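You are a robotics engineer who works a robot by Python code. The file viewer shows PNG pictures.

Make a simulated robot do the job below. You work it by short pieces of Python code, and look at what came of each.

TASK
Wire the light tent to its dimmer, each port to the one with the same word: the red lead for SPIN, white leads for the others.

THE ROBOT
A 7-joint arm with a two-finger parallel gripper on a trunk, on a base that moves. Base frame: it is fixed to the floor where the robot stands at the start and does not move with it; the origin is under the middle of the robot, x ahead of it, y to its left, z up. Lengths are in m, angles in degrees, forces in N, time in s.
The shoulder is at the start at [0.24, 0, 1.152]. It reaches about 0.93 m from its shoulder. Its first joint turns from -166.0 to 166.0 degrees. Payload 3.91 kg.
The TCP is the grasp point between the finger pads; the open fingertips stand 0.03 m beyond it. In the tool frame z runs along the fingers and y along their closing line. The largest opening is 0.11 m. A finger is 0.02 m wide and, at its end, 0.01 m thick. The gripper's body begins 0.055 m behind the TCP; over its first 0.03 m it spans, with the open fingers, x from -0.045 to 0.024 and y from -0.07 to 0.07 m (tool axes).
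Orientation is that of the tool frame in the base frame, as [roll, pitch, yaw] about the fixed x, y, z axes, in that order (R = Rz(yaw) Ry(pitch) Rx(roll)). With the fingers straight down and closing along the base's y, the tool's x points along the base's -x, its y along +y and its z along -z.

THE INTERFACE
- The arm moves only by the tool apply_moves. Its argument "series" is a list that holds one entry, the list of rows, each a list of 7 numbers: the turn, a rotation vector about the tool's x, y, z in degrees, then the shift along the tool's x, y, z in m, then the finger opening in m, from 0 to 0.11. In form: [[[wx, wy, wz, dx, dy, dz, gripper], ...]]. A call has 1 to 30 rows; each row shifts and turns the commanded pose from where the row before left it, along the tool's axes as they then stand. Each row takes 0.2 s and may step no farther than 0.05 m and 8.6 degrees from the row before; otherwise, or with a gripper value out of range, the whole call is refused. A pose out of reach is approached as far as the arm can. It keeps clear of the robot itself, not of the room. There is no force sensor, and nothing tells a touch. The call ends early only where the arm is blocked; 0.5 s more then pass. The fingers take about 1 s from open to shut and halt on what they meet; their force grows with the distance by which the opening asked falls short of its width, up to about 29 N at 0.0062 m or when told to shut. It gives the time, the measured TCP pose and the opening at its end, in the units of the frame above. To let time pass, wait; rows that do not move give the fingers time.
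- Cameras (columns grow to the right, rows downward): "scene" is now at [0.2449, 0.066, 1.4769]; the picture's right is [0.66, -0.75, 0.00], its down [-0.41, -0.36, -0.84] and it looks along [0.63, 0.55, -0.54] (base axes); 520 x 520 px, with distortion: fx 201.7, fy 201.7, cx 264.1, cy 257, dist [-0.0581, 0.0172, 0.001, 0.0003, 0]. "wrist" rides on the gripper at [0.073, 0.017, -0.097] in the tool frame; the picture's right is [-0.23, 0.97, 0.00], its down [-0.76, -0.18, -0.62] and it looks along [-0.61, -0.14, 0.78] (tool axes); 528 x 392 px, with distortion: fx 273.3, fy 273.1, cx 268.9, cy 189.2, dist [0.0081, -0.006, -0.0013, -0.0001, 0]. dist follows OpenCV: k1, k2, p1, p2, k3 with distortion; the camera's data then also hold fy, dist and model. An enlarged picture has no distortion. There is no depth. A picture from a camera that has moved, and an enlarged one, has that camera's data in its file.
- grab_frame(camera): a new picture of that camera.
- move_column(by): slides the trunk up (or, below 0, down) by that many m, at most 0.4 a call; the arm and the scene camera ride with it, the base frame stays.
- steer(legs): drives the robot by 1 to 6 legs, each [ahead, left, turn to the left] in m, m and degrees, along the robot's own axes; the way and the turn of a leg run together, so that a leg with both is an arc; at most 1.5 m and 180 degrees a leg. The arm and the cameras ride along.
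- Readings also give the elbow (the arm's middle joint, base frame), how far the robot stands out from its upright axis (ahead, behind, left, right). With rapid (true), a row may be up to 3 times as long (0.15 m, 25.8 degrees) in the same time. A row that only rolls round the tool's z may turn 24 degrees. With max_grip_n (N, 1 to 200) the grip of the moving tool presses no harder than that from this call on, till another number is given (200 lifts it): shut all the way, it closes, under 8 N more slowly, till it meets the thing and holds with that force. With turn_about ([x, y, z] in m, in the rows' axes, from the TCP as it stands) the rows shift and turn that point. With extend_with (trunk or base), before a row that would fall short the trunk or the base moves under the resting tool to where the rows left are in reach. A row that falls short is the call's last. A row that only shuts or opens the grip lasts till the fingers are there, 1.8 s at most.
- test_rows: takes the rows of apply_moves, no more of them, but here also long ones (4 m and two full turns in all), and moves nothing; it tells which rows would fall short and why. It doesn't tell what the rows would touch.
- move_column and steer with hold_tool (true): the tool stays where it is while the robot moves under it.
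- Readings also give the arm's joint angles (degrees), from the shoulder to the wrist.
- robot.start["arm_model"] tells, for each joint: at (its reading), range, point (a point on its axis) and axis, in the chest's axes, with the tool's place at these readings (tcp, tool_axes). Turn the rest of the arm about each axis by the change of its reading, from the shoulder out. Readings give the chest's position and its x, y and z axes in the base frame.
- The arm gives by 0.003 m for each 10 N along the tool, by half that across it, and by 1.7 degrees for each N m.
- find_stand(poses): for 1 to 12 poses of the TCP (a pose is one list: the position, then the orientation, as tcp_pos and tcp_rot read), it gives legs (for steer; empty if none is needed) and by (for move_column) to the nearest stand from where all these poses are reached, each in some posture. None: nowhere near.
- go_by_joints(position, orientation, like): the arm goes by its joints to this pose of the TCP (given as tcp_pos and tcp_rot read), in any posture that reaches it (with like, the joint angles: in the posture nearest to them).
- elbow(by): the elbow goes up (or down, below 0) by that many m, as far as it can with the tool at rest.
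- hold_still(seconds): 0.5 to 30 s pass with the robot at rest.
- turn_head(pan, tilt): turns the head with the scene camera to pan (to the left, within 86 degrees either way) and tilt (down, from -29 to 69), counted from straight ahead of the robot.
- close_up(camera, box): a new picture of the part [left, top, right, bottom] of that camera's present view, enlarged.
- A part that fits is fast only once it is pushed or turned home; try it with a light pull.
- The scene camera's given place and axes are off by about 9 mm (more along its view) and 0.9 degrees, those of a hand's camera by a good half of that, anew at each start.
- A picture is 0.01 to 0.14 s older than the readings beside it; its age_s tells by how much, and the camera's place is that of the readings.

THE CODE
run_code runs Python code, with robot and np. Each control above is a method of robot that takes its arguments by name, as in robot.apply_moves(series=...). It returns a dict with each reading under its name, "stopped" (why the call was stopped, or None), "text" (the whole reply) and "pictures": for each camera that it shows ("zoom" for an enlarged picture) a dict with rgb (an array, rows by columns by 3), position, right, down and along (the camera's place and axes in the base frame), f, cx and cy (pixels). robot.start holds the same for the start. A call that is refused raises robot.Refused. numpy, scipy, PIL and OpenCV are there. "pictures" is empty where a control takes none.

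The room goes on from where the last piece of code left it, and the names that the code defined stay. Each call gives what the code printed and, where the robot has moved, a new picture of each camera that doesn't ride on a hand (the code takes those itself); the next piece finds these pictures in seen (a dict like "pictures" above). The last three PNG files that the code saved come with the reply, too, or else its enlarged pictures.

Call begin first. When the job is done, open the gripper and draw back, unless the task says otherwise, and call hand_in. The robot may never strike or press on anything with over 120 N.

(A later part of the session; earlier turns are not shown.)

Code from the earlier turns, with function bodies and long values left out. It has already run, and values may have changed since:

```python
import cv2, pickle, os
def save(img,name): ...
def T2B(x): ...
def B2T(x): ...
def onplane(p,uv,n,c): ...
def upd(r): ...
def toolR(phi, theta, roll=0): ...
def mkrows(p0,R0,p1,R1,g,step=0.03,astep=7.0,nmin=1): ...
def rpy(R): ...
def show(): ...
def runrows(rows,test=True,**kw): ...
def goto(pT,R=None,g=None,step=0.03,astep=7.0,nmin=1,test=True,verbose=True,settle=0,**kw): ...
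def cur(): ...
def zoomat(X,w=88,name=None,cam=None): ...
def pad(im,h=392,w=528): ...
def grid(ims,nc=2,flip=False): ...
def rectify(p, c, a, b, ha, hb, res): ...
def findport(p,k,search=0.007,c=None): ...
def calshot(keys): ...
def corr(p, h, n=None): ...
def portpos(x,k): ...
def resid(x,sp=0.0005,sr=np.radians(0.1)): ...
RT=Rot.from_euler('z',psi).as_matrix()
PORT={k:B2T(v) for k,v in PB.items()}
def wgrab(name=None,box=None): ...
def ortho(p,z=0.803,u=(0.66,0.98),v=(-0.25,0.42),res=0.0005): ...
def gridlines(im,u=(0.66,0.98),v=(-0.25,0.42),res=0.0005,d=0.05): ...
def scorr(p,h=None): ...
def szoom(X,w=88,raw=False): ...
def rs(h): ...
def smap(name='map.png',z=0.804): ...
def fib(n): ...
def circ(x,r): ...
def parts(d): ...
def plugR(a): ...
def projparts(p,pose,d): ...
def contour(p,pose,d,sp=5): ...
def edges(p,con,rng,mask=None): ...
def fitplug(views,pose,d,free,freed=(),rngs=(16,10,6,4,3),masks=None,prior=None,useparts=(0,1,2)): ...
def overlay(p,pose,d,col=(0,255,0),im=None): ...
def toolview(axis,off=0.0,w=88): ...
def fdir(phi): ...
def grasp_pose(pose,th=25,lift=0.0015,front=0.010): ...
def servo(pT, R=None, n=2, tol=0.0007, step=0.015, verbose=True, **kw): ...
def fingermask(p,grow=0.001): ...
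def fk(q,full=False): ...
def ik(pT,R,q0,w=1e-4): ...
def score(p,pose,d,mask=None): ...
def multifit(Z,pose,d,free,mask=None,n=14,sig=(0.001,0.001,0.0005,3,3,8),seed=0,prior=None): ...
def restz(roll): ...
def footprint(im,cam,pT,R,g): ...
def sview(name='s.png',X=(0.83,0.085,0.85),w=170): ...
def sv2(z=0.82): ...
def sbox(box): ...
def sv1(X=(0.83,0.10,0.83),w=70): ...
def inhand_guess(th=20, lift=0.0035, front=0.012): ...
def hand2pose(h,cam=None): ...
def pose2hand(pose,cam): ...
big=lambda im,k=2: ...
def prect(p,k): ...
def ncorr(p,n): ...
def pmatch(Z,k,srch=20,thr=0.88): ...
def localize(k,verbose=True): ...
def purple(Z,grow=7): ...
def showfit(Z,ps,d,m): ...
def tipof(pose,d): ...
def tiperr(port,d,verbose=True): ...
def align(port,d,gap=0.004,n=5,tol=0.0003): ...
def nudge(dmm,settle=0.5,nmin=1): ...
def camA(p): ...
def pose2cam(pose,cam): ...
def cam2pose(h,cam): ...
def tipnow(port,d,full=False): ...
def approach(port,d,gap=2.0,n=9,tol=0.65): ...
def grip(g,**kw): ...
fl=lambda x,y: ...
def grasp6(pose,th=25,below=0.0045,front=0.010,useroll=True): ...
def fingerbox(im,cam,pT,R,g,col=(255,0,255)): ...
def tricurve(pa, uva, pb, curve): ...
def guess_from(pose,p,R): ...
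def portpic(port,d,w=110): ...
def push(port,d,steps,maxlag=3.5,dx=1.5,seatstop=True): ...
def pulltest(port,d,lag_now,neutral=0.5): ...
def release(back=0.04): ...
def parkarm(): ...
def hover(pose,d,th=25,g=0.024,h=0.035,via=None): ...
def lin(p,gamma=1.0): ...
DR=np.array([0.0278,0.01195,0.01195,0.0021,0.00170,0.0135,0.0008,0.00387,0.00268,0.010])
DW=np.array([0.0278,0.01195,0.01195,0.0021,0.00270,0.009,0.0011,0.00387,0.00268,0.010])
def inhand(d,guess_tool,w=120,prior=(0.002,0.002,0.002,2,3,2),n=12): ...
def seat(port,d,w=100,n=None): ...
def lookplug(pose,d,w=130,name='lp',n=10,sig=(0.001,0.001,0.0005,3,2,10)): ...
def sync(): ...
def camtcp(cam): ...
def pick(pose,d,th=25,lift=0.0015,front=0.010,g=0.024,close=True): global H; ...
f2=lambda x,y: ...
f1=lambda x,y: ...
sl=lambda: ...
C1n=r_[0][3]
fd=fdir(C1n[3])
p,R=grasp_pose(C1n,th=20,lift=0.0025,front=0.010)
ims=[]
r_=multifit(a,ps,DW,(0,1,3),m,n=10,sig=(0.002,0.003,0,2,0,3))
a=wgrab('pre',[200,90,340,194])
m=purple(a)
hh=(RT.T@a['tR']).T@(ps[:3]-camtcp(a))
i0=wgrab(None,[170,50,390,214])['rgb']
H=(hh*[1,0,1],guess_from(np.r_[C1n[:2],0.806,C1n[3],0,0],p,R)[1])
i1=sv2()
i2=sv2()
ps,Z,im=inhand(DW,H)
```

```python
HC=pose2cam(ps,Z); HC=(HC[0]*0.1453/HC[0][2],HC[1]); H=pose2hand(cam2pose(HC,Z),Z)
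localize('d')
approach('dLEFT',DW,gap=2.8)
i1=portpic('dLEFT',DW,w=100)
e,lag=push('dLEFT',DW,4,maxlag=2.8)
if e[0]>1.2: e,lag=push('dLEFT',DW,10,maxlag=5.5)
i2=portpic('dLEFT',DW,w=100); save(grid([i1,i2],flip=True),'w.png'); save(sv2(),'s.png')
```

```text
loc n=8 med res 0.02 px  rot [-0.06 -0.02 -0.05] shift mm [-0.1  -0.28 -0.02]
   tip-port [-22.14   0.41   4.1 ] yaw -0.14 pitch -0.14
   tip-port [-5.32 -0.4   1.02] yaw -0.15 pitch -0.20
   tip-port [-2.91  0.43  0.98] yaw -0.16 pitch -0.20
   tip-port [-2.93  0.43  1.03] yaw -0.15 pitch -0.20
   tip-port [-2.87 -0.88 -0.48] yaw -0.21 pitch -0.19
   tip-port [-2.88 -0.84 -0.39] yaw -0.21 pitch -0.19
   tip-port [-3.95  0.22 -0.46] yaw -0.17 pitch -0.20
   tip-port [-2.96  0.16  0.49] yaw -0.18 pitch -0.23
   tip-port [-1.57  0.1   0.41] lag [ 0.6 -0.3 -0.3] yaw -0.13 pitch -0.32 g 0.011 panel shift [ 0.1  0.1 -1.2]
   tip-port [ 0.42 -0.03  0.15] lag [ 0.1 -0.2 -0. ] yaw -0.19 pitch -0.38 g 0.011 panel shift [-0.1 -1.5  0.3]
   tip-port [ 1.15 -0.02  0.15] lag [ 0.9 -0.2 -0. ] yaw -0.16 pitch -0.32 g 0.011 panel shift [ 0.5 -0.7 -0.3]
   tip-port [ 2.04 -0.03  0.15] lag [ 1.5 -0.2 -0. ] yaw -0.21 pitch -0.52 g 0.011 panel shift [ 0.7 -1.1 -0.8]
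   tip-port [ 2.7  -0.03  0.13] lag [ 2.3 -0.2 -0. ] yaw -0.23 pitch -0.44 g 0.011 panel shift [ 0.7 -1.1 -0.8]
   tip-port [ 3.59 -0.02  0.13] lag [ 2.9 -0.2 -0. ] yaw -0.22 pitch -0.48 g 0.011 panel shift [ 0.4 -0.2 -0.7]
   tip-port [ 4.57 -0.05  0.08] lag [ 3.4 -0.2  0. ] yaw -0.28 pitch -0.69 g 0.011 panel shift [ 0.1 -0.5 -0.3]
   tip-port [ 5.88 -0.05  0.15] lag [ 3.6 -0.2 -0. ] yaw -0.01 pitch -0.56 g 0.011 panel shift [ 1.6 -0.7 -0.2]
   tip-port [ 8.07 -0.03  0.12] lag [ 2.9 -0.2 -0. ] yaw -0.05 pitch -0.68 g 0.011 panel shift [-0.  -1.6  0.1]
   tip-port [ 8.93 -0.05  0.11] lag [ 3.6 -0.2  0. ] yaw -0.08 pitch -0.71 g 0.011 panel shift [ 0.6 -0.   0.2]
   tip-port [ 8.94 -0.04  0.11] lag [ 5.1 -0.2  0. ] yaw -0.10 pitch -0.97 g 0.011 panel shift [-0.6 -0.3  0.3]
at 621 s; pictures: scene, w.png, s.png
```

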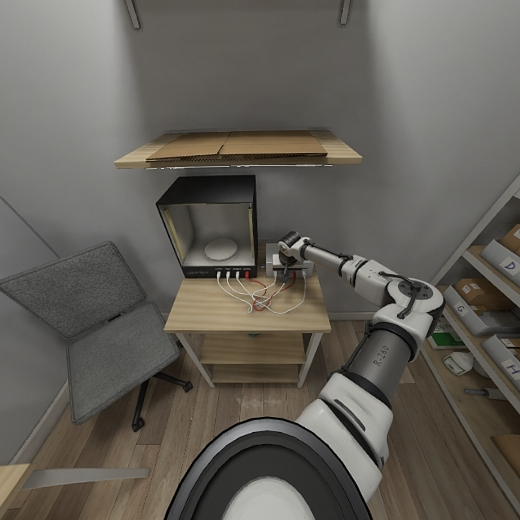

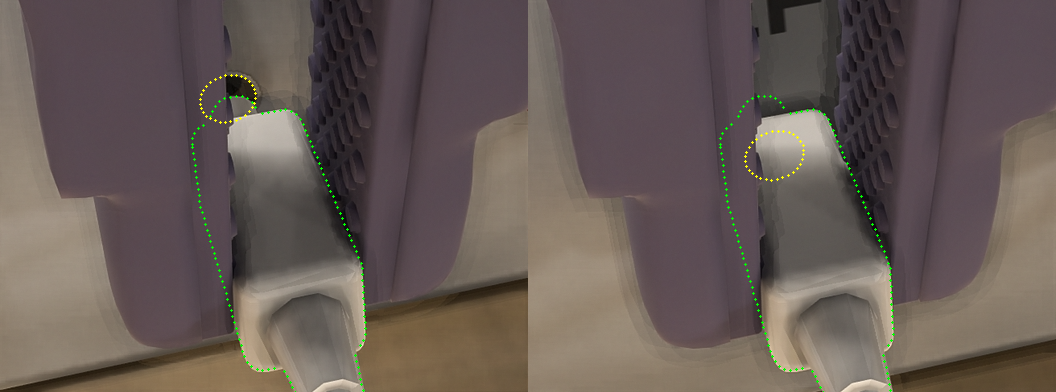

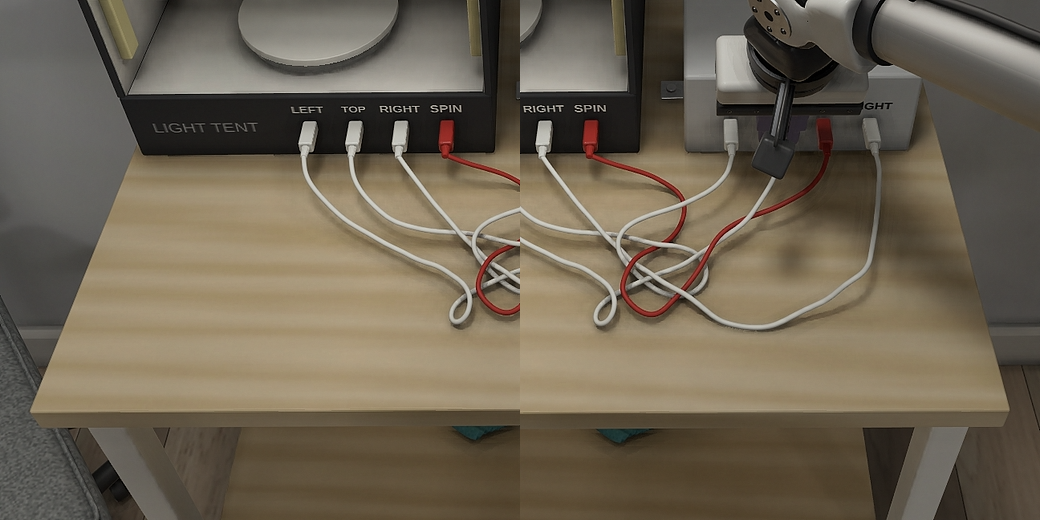

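```python
e,lag=push('dLEFT',DW,1,maxlag=9,dx=1.0)
pulltest('dLEFT',DW,lag[0],neutral=0.3)
release()
grip(0.11); upd(robot.hold_still(seconds=10))
DIM={k:(DR if 'SPIN' in k else DW) for k in PORT}
goto([0.89,-0.078,0.935],toolR(0,8),settle=0.5)
n,_=localize('d'); Wd=wgrab(None,[150,70,400,256])['rgb']
imd=[seat(k,DIM[k],w=88,n=n) for k in('dTOP','dLEFT','dSPIN','dRIGHT')]
save(grid(imd,flip=True),'d.png')
goto([0.86,0.04,0.95],toolR(0,12),verbose=False)
goto([0.89,0.162,0.935],toolR(0,10),settle=0.5)
n,_=localize('t'); Wt=wgrab(None,[150,70,400,256])['rgb']
imt=[seat(k,DIM[k],w=88,n=n) for k in('tLEFT','tTOP','tRIGHT','tSPIN')]
save(grid(imt,flip=True),'t.png'); save(grid([Wt,Wd],flip=True),'w.png')
```

```text
tip-port [ 8.99 -0.05  0.02] lag [ 6.  -0.2  0.1] yaw -0.21 pitch -1.15 g 0.011 panel shift [ 0.8 -0.2 -0.4]
   tip-port [ 9.   -0.05  0.11] lag [ 0.3 -0.2  0. ] yaw -0.20 pitch -0.41 g 0.011 panel shift [ 0.4 -1.8 -1.1]
   tip-port [ 8.86 -0.04  0.15] lag [-0.6 -0.2 -0. ] yaw -0.20 pitch -0.22 g 0.011 panel shift [-1.   0.1 -1.1]
   tip-port [ 8.91 -0.06  0.15] lag [-1.6 -0.2 -0. ] yaw -0.22 pitch 0.15 g 0.011 panel shift [-0.8 -2.  -1.7]
   tip-port [ 8.87 -0.04  0.16] lag [ 0.9 -0.2 -0. ] yaw -0.20 pitch -0.16 g 0.011 panel shift [ 0.6 -0.2 -0.5]
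grip 0.0256
t 630.0 T [ 0.8809 -0.0619  0.9163] phi -0.10 th 21.50 roll -0.00 g 0.0256 q [61.6, 92.5, -99.7, 106.0, 73.5, -65.1, 49.1] elb [ 0.53 -0.28  1.17] stop None
   err mm [ 0.9  0.1 -1. ]
grip 0.1099
t 643.3 T [ 0.8906 -0.0786  0.9352] phi -0.17 th 7.60 roll 0.20 g 0.1099 q [56.0, 94.0, -97.1, 92.8, 89.1, -76.5, 37.0] elb [ 0.56 -0.26  1.18] stop None
   err mm [ 0.6 -0.6  0.2]
   loc n=18 med res 0.03 px  rot [-0.02 -0.02  0.  ] shift mm [ 0.64 -0.09  0.71]
dTOP gap mm -0.12 [0.12 0.13 0.01] [-0.5  1.  -0.1] res 0.15
dLEFT gap mm 0.06 [-0.06  0.09  0.03] [-0.   1.9  0.2] res 0.13
dSPIN gap mm -0.11 [ 0.11  0.29 -0.01] [-0.1  0.8 -0.7] res 0.28
dRIGHT gap mm 0.75 [-0.75  0.58  1.02] [-0.2 -0.8 -0.7] res 0.11
t 646.6 T [0.8925 0.1603 0.9346] phi -0.10 th 9.60 roll -0.00 g 0.1099 q [30.3, 93.9, -96.3, 91.6, 85.1, -79.0, 62.3] elb [ 0.65 -0.14  1.17] stop None
   err mm [ 2.5 -1.7 -0.4]
   loc n=18 med res 0.03 px  rot [-0.05 -0.    0.03] shift mm [-0.59  0.04 -0.41]
tLEFT gap mm -0.14 [ 0.14 -0.24  0.  ] [ 0.   0.9 -0.4] res 0.15
tTOP gap mm 0.63 [-0.63 -0.24  0.66] [ 0.4 -0.2  0.5] res 0.14
tRIGHT gap mm 0.24 [-0.24 -0.05  0.02] [ 0.5  1.9 -0.5] res 0.13
tSPIN gap mm 0.00 [-0.    0.    0.01] [ 0.1 -0.1  2.1] res 0.16
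at 647 s; pictures: scene, d.png, t.png, w.png
```

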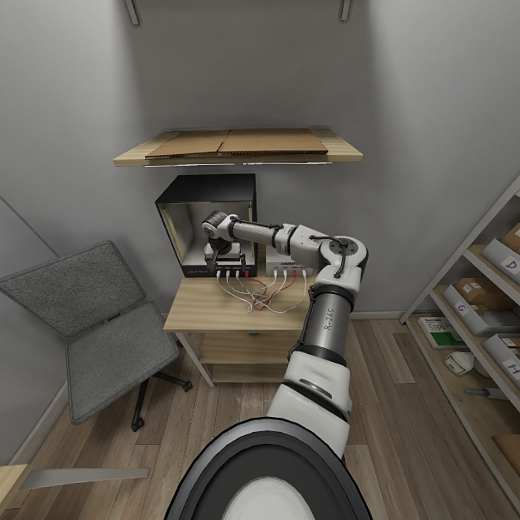

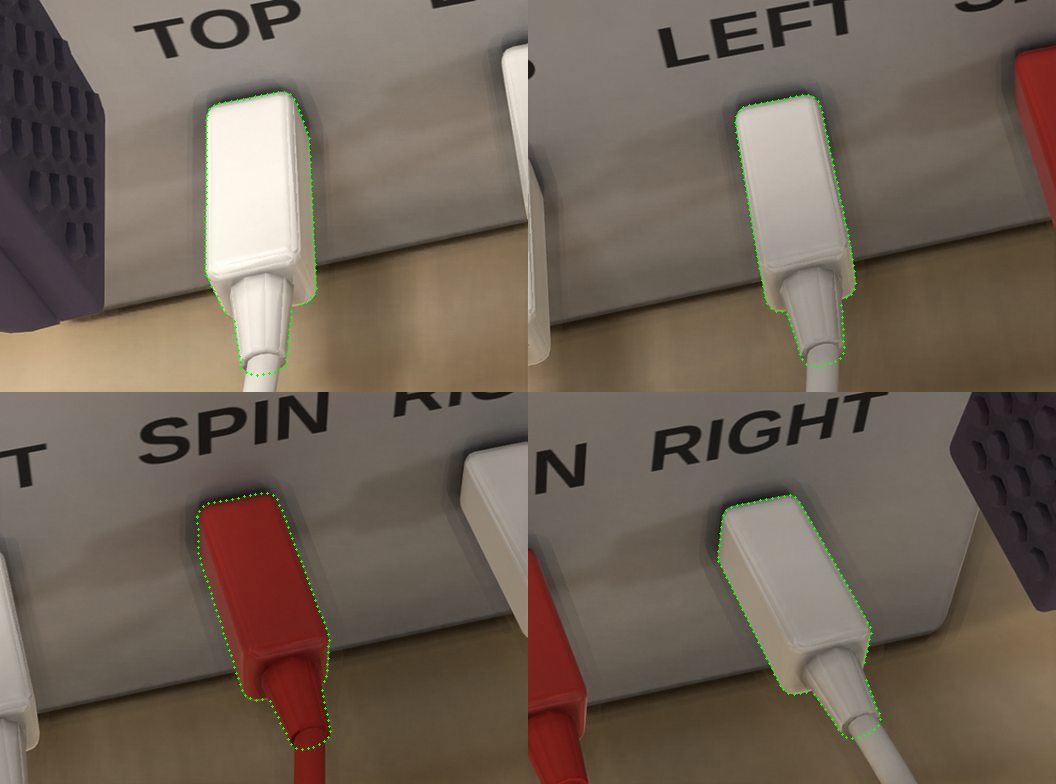

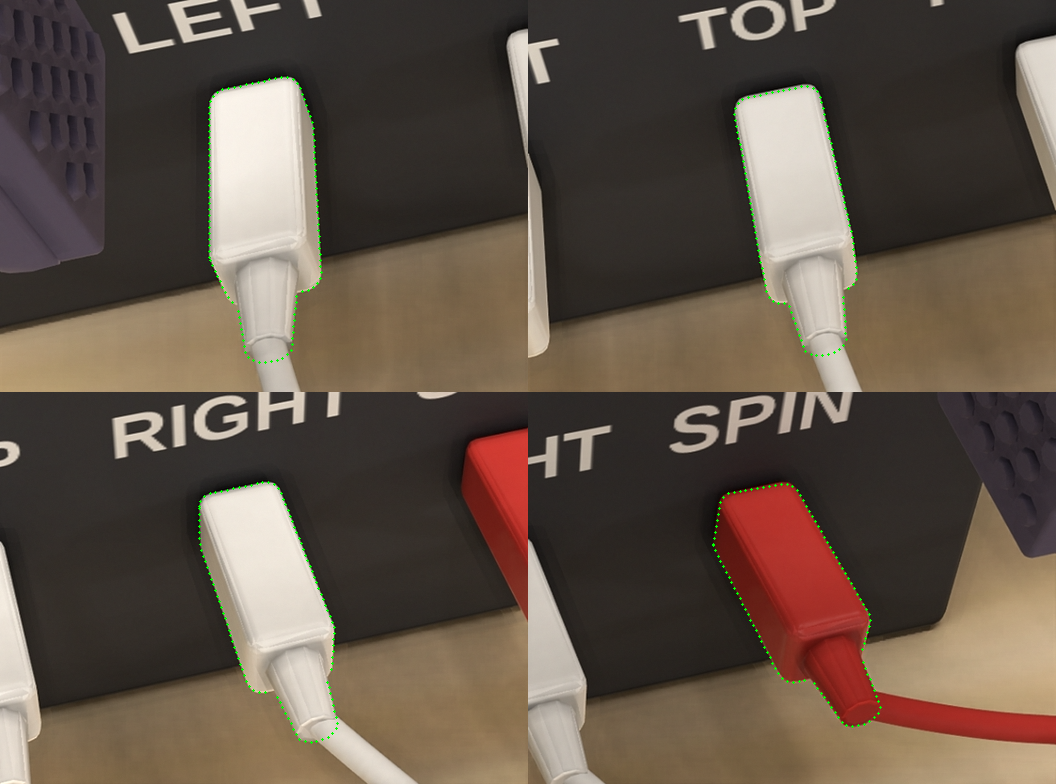

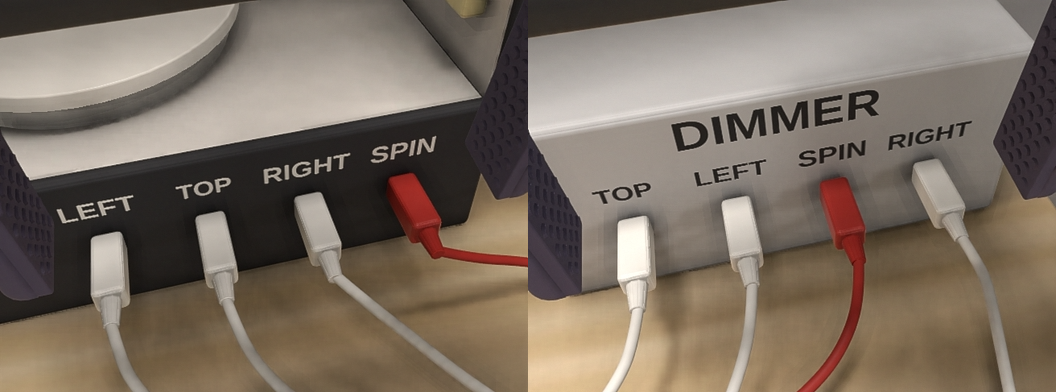

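```python
goto([0.82,0.12,0.97],toolR(0,15),verbose=False)
goto([0.80,0.05,0.95],toolR(0,0),settle=0.5)
K=zoomat([0.84,0.04,0.81],w=240); save(big(K['rgb']),'k.png')
parkarm(); upd(robot.hold_still(seconds=5)); show()
a=szoom([0.87,0.04,0.82],120); save(cv2.resize(a['rgb'],None,fx=2,fy=2,interpolation=cv2.INTER_CUBIC),'s.png')
a,b=smap()
```

```text
t 649.2 T [0.7997 0.0487 0.9522] phi 0.10 th -0.10 roll 0.20 g 0.1099 q [50.3, 97.1, -93.7, 108.5, 95.8, -84.1, 57.5] elb [ 0.58 -0.23  1.19] stop None
   err mm [-0.3 -1.3  2.2]
t 653.1 T [ 0.7056 -0.2447  1.0486] phi 0.18 th 4.60 roll -0.20 g 0.1099 q [93.2, 101.2, -82.1, 112.3, 101.7, -88.7, 19.9] elb [ 0.34 -0.34  1.23] stop None
   err mm [ 5.6 -4.7 -1.4]
t 658.1 T [ 0.7055 -0.2446  1.0486] phi 0.18 th 4.60 roll -0.20 g 0.1099 q [93.2, 101.2, -82.1, 112.3, 101.7, -88.7, 19.9] elb [ 0.34 -0.34  1.23] stop None
at 658 s; pictures: scene, k.png, s.png, map.png
```

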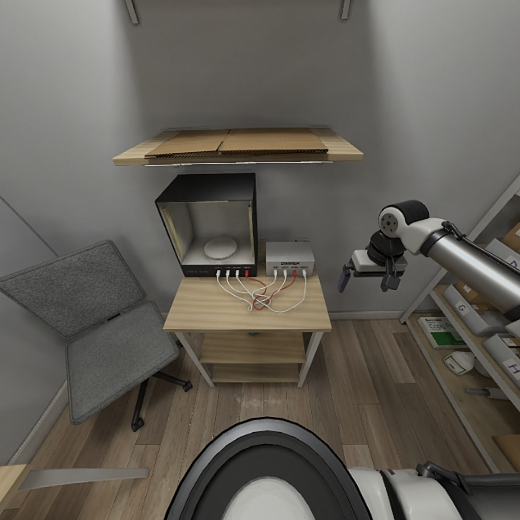

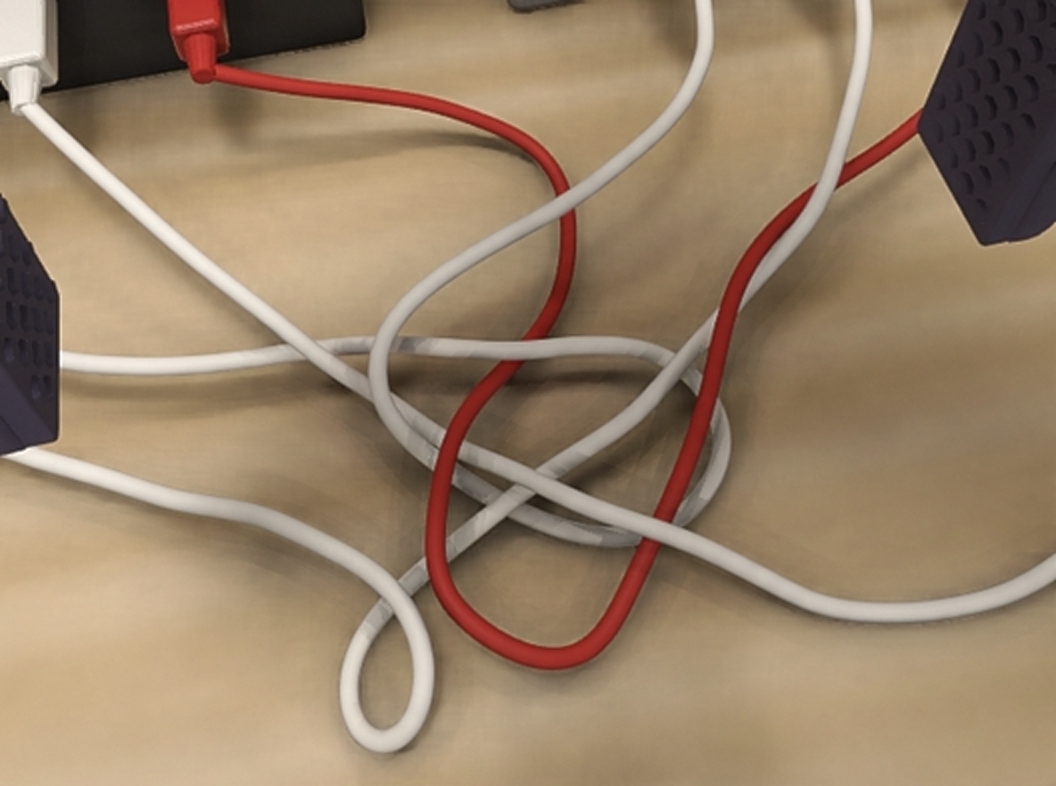

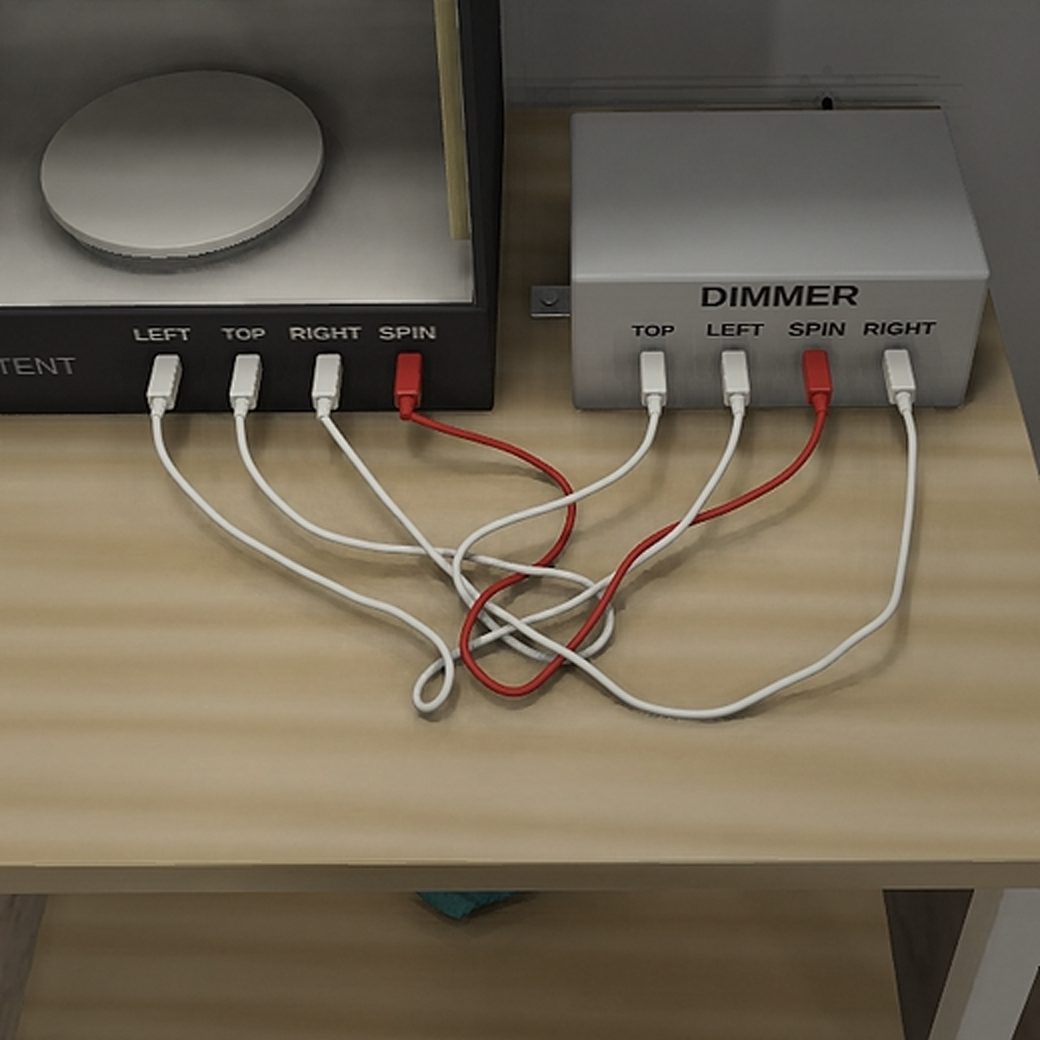

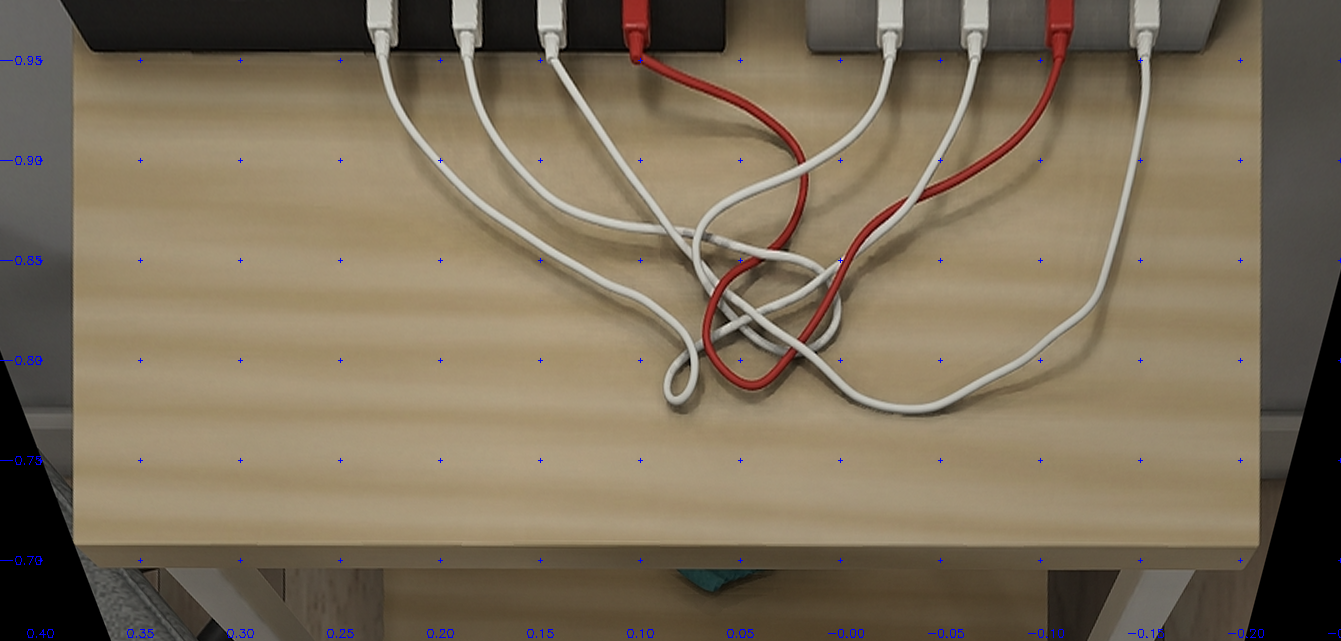

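Request:
hand_in()

```text
Handed in.
```

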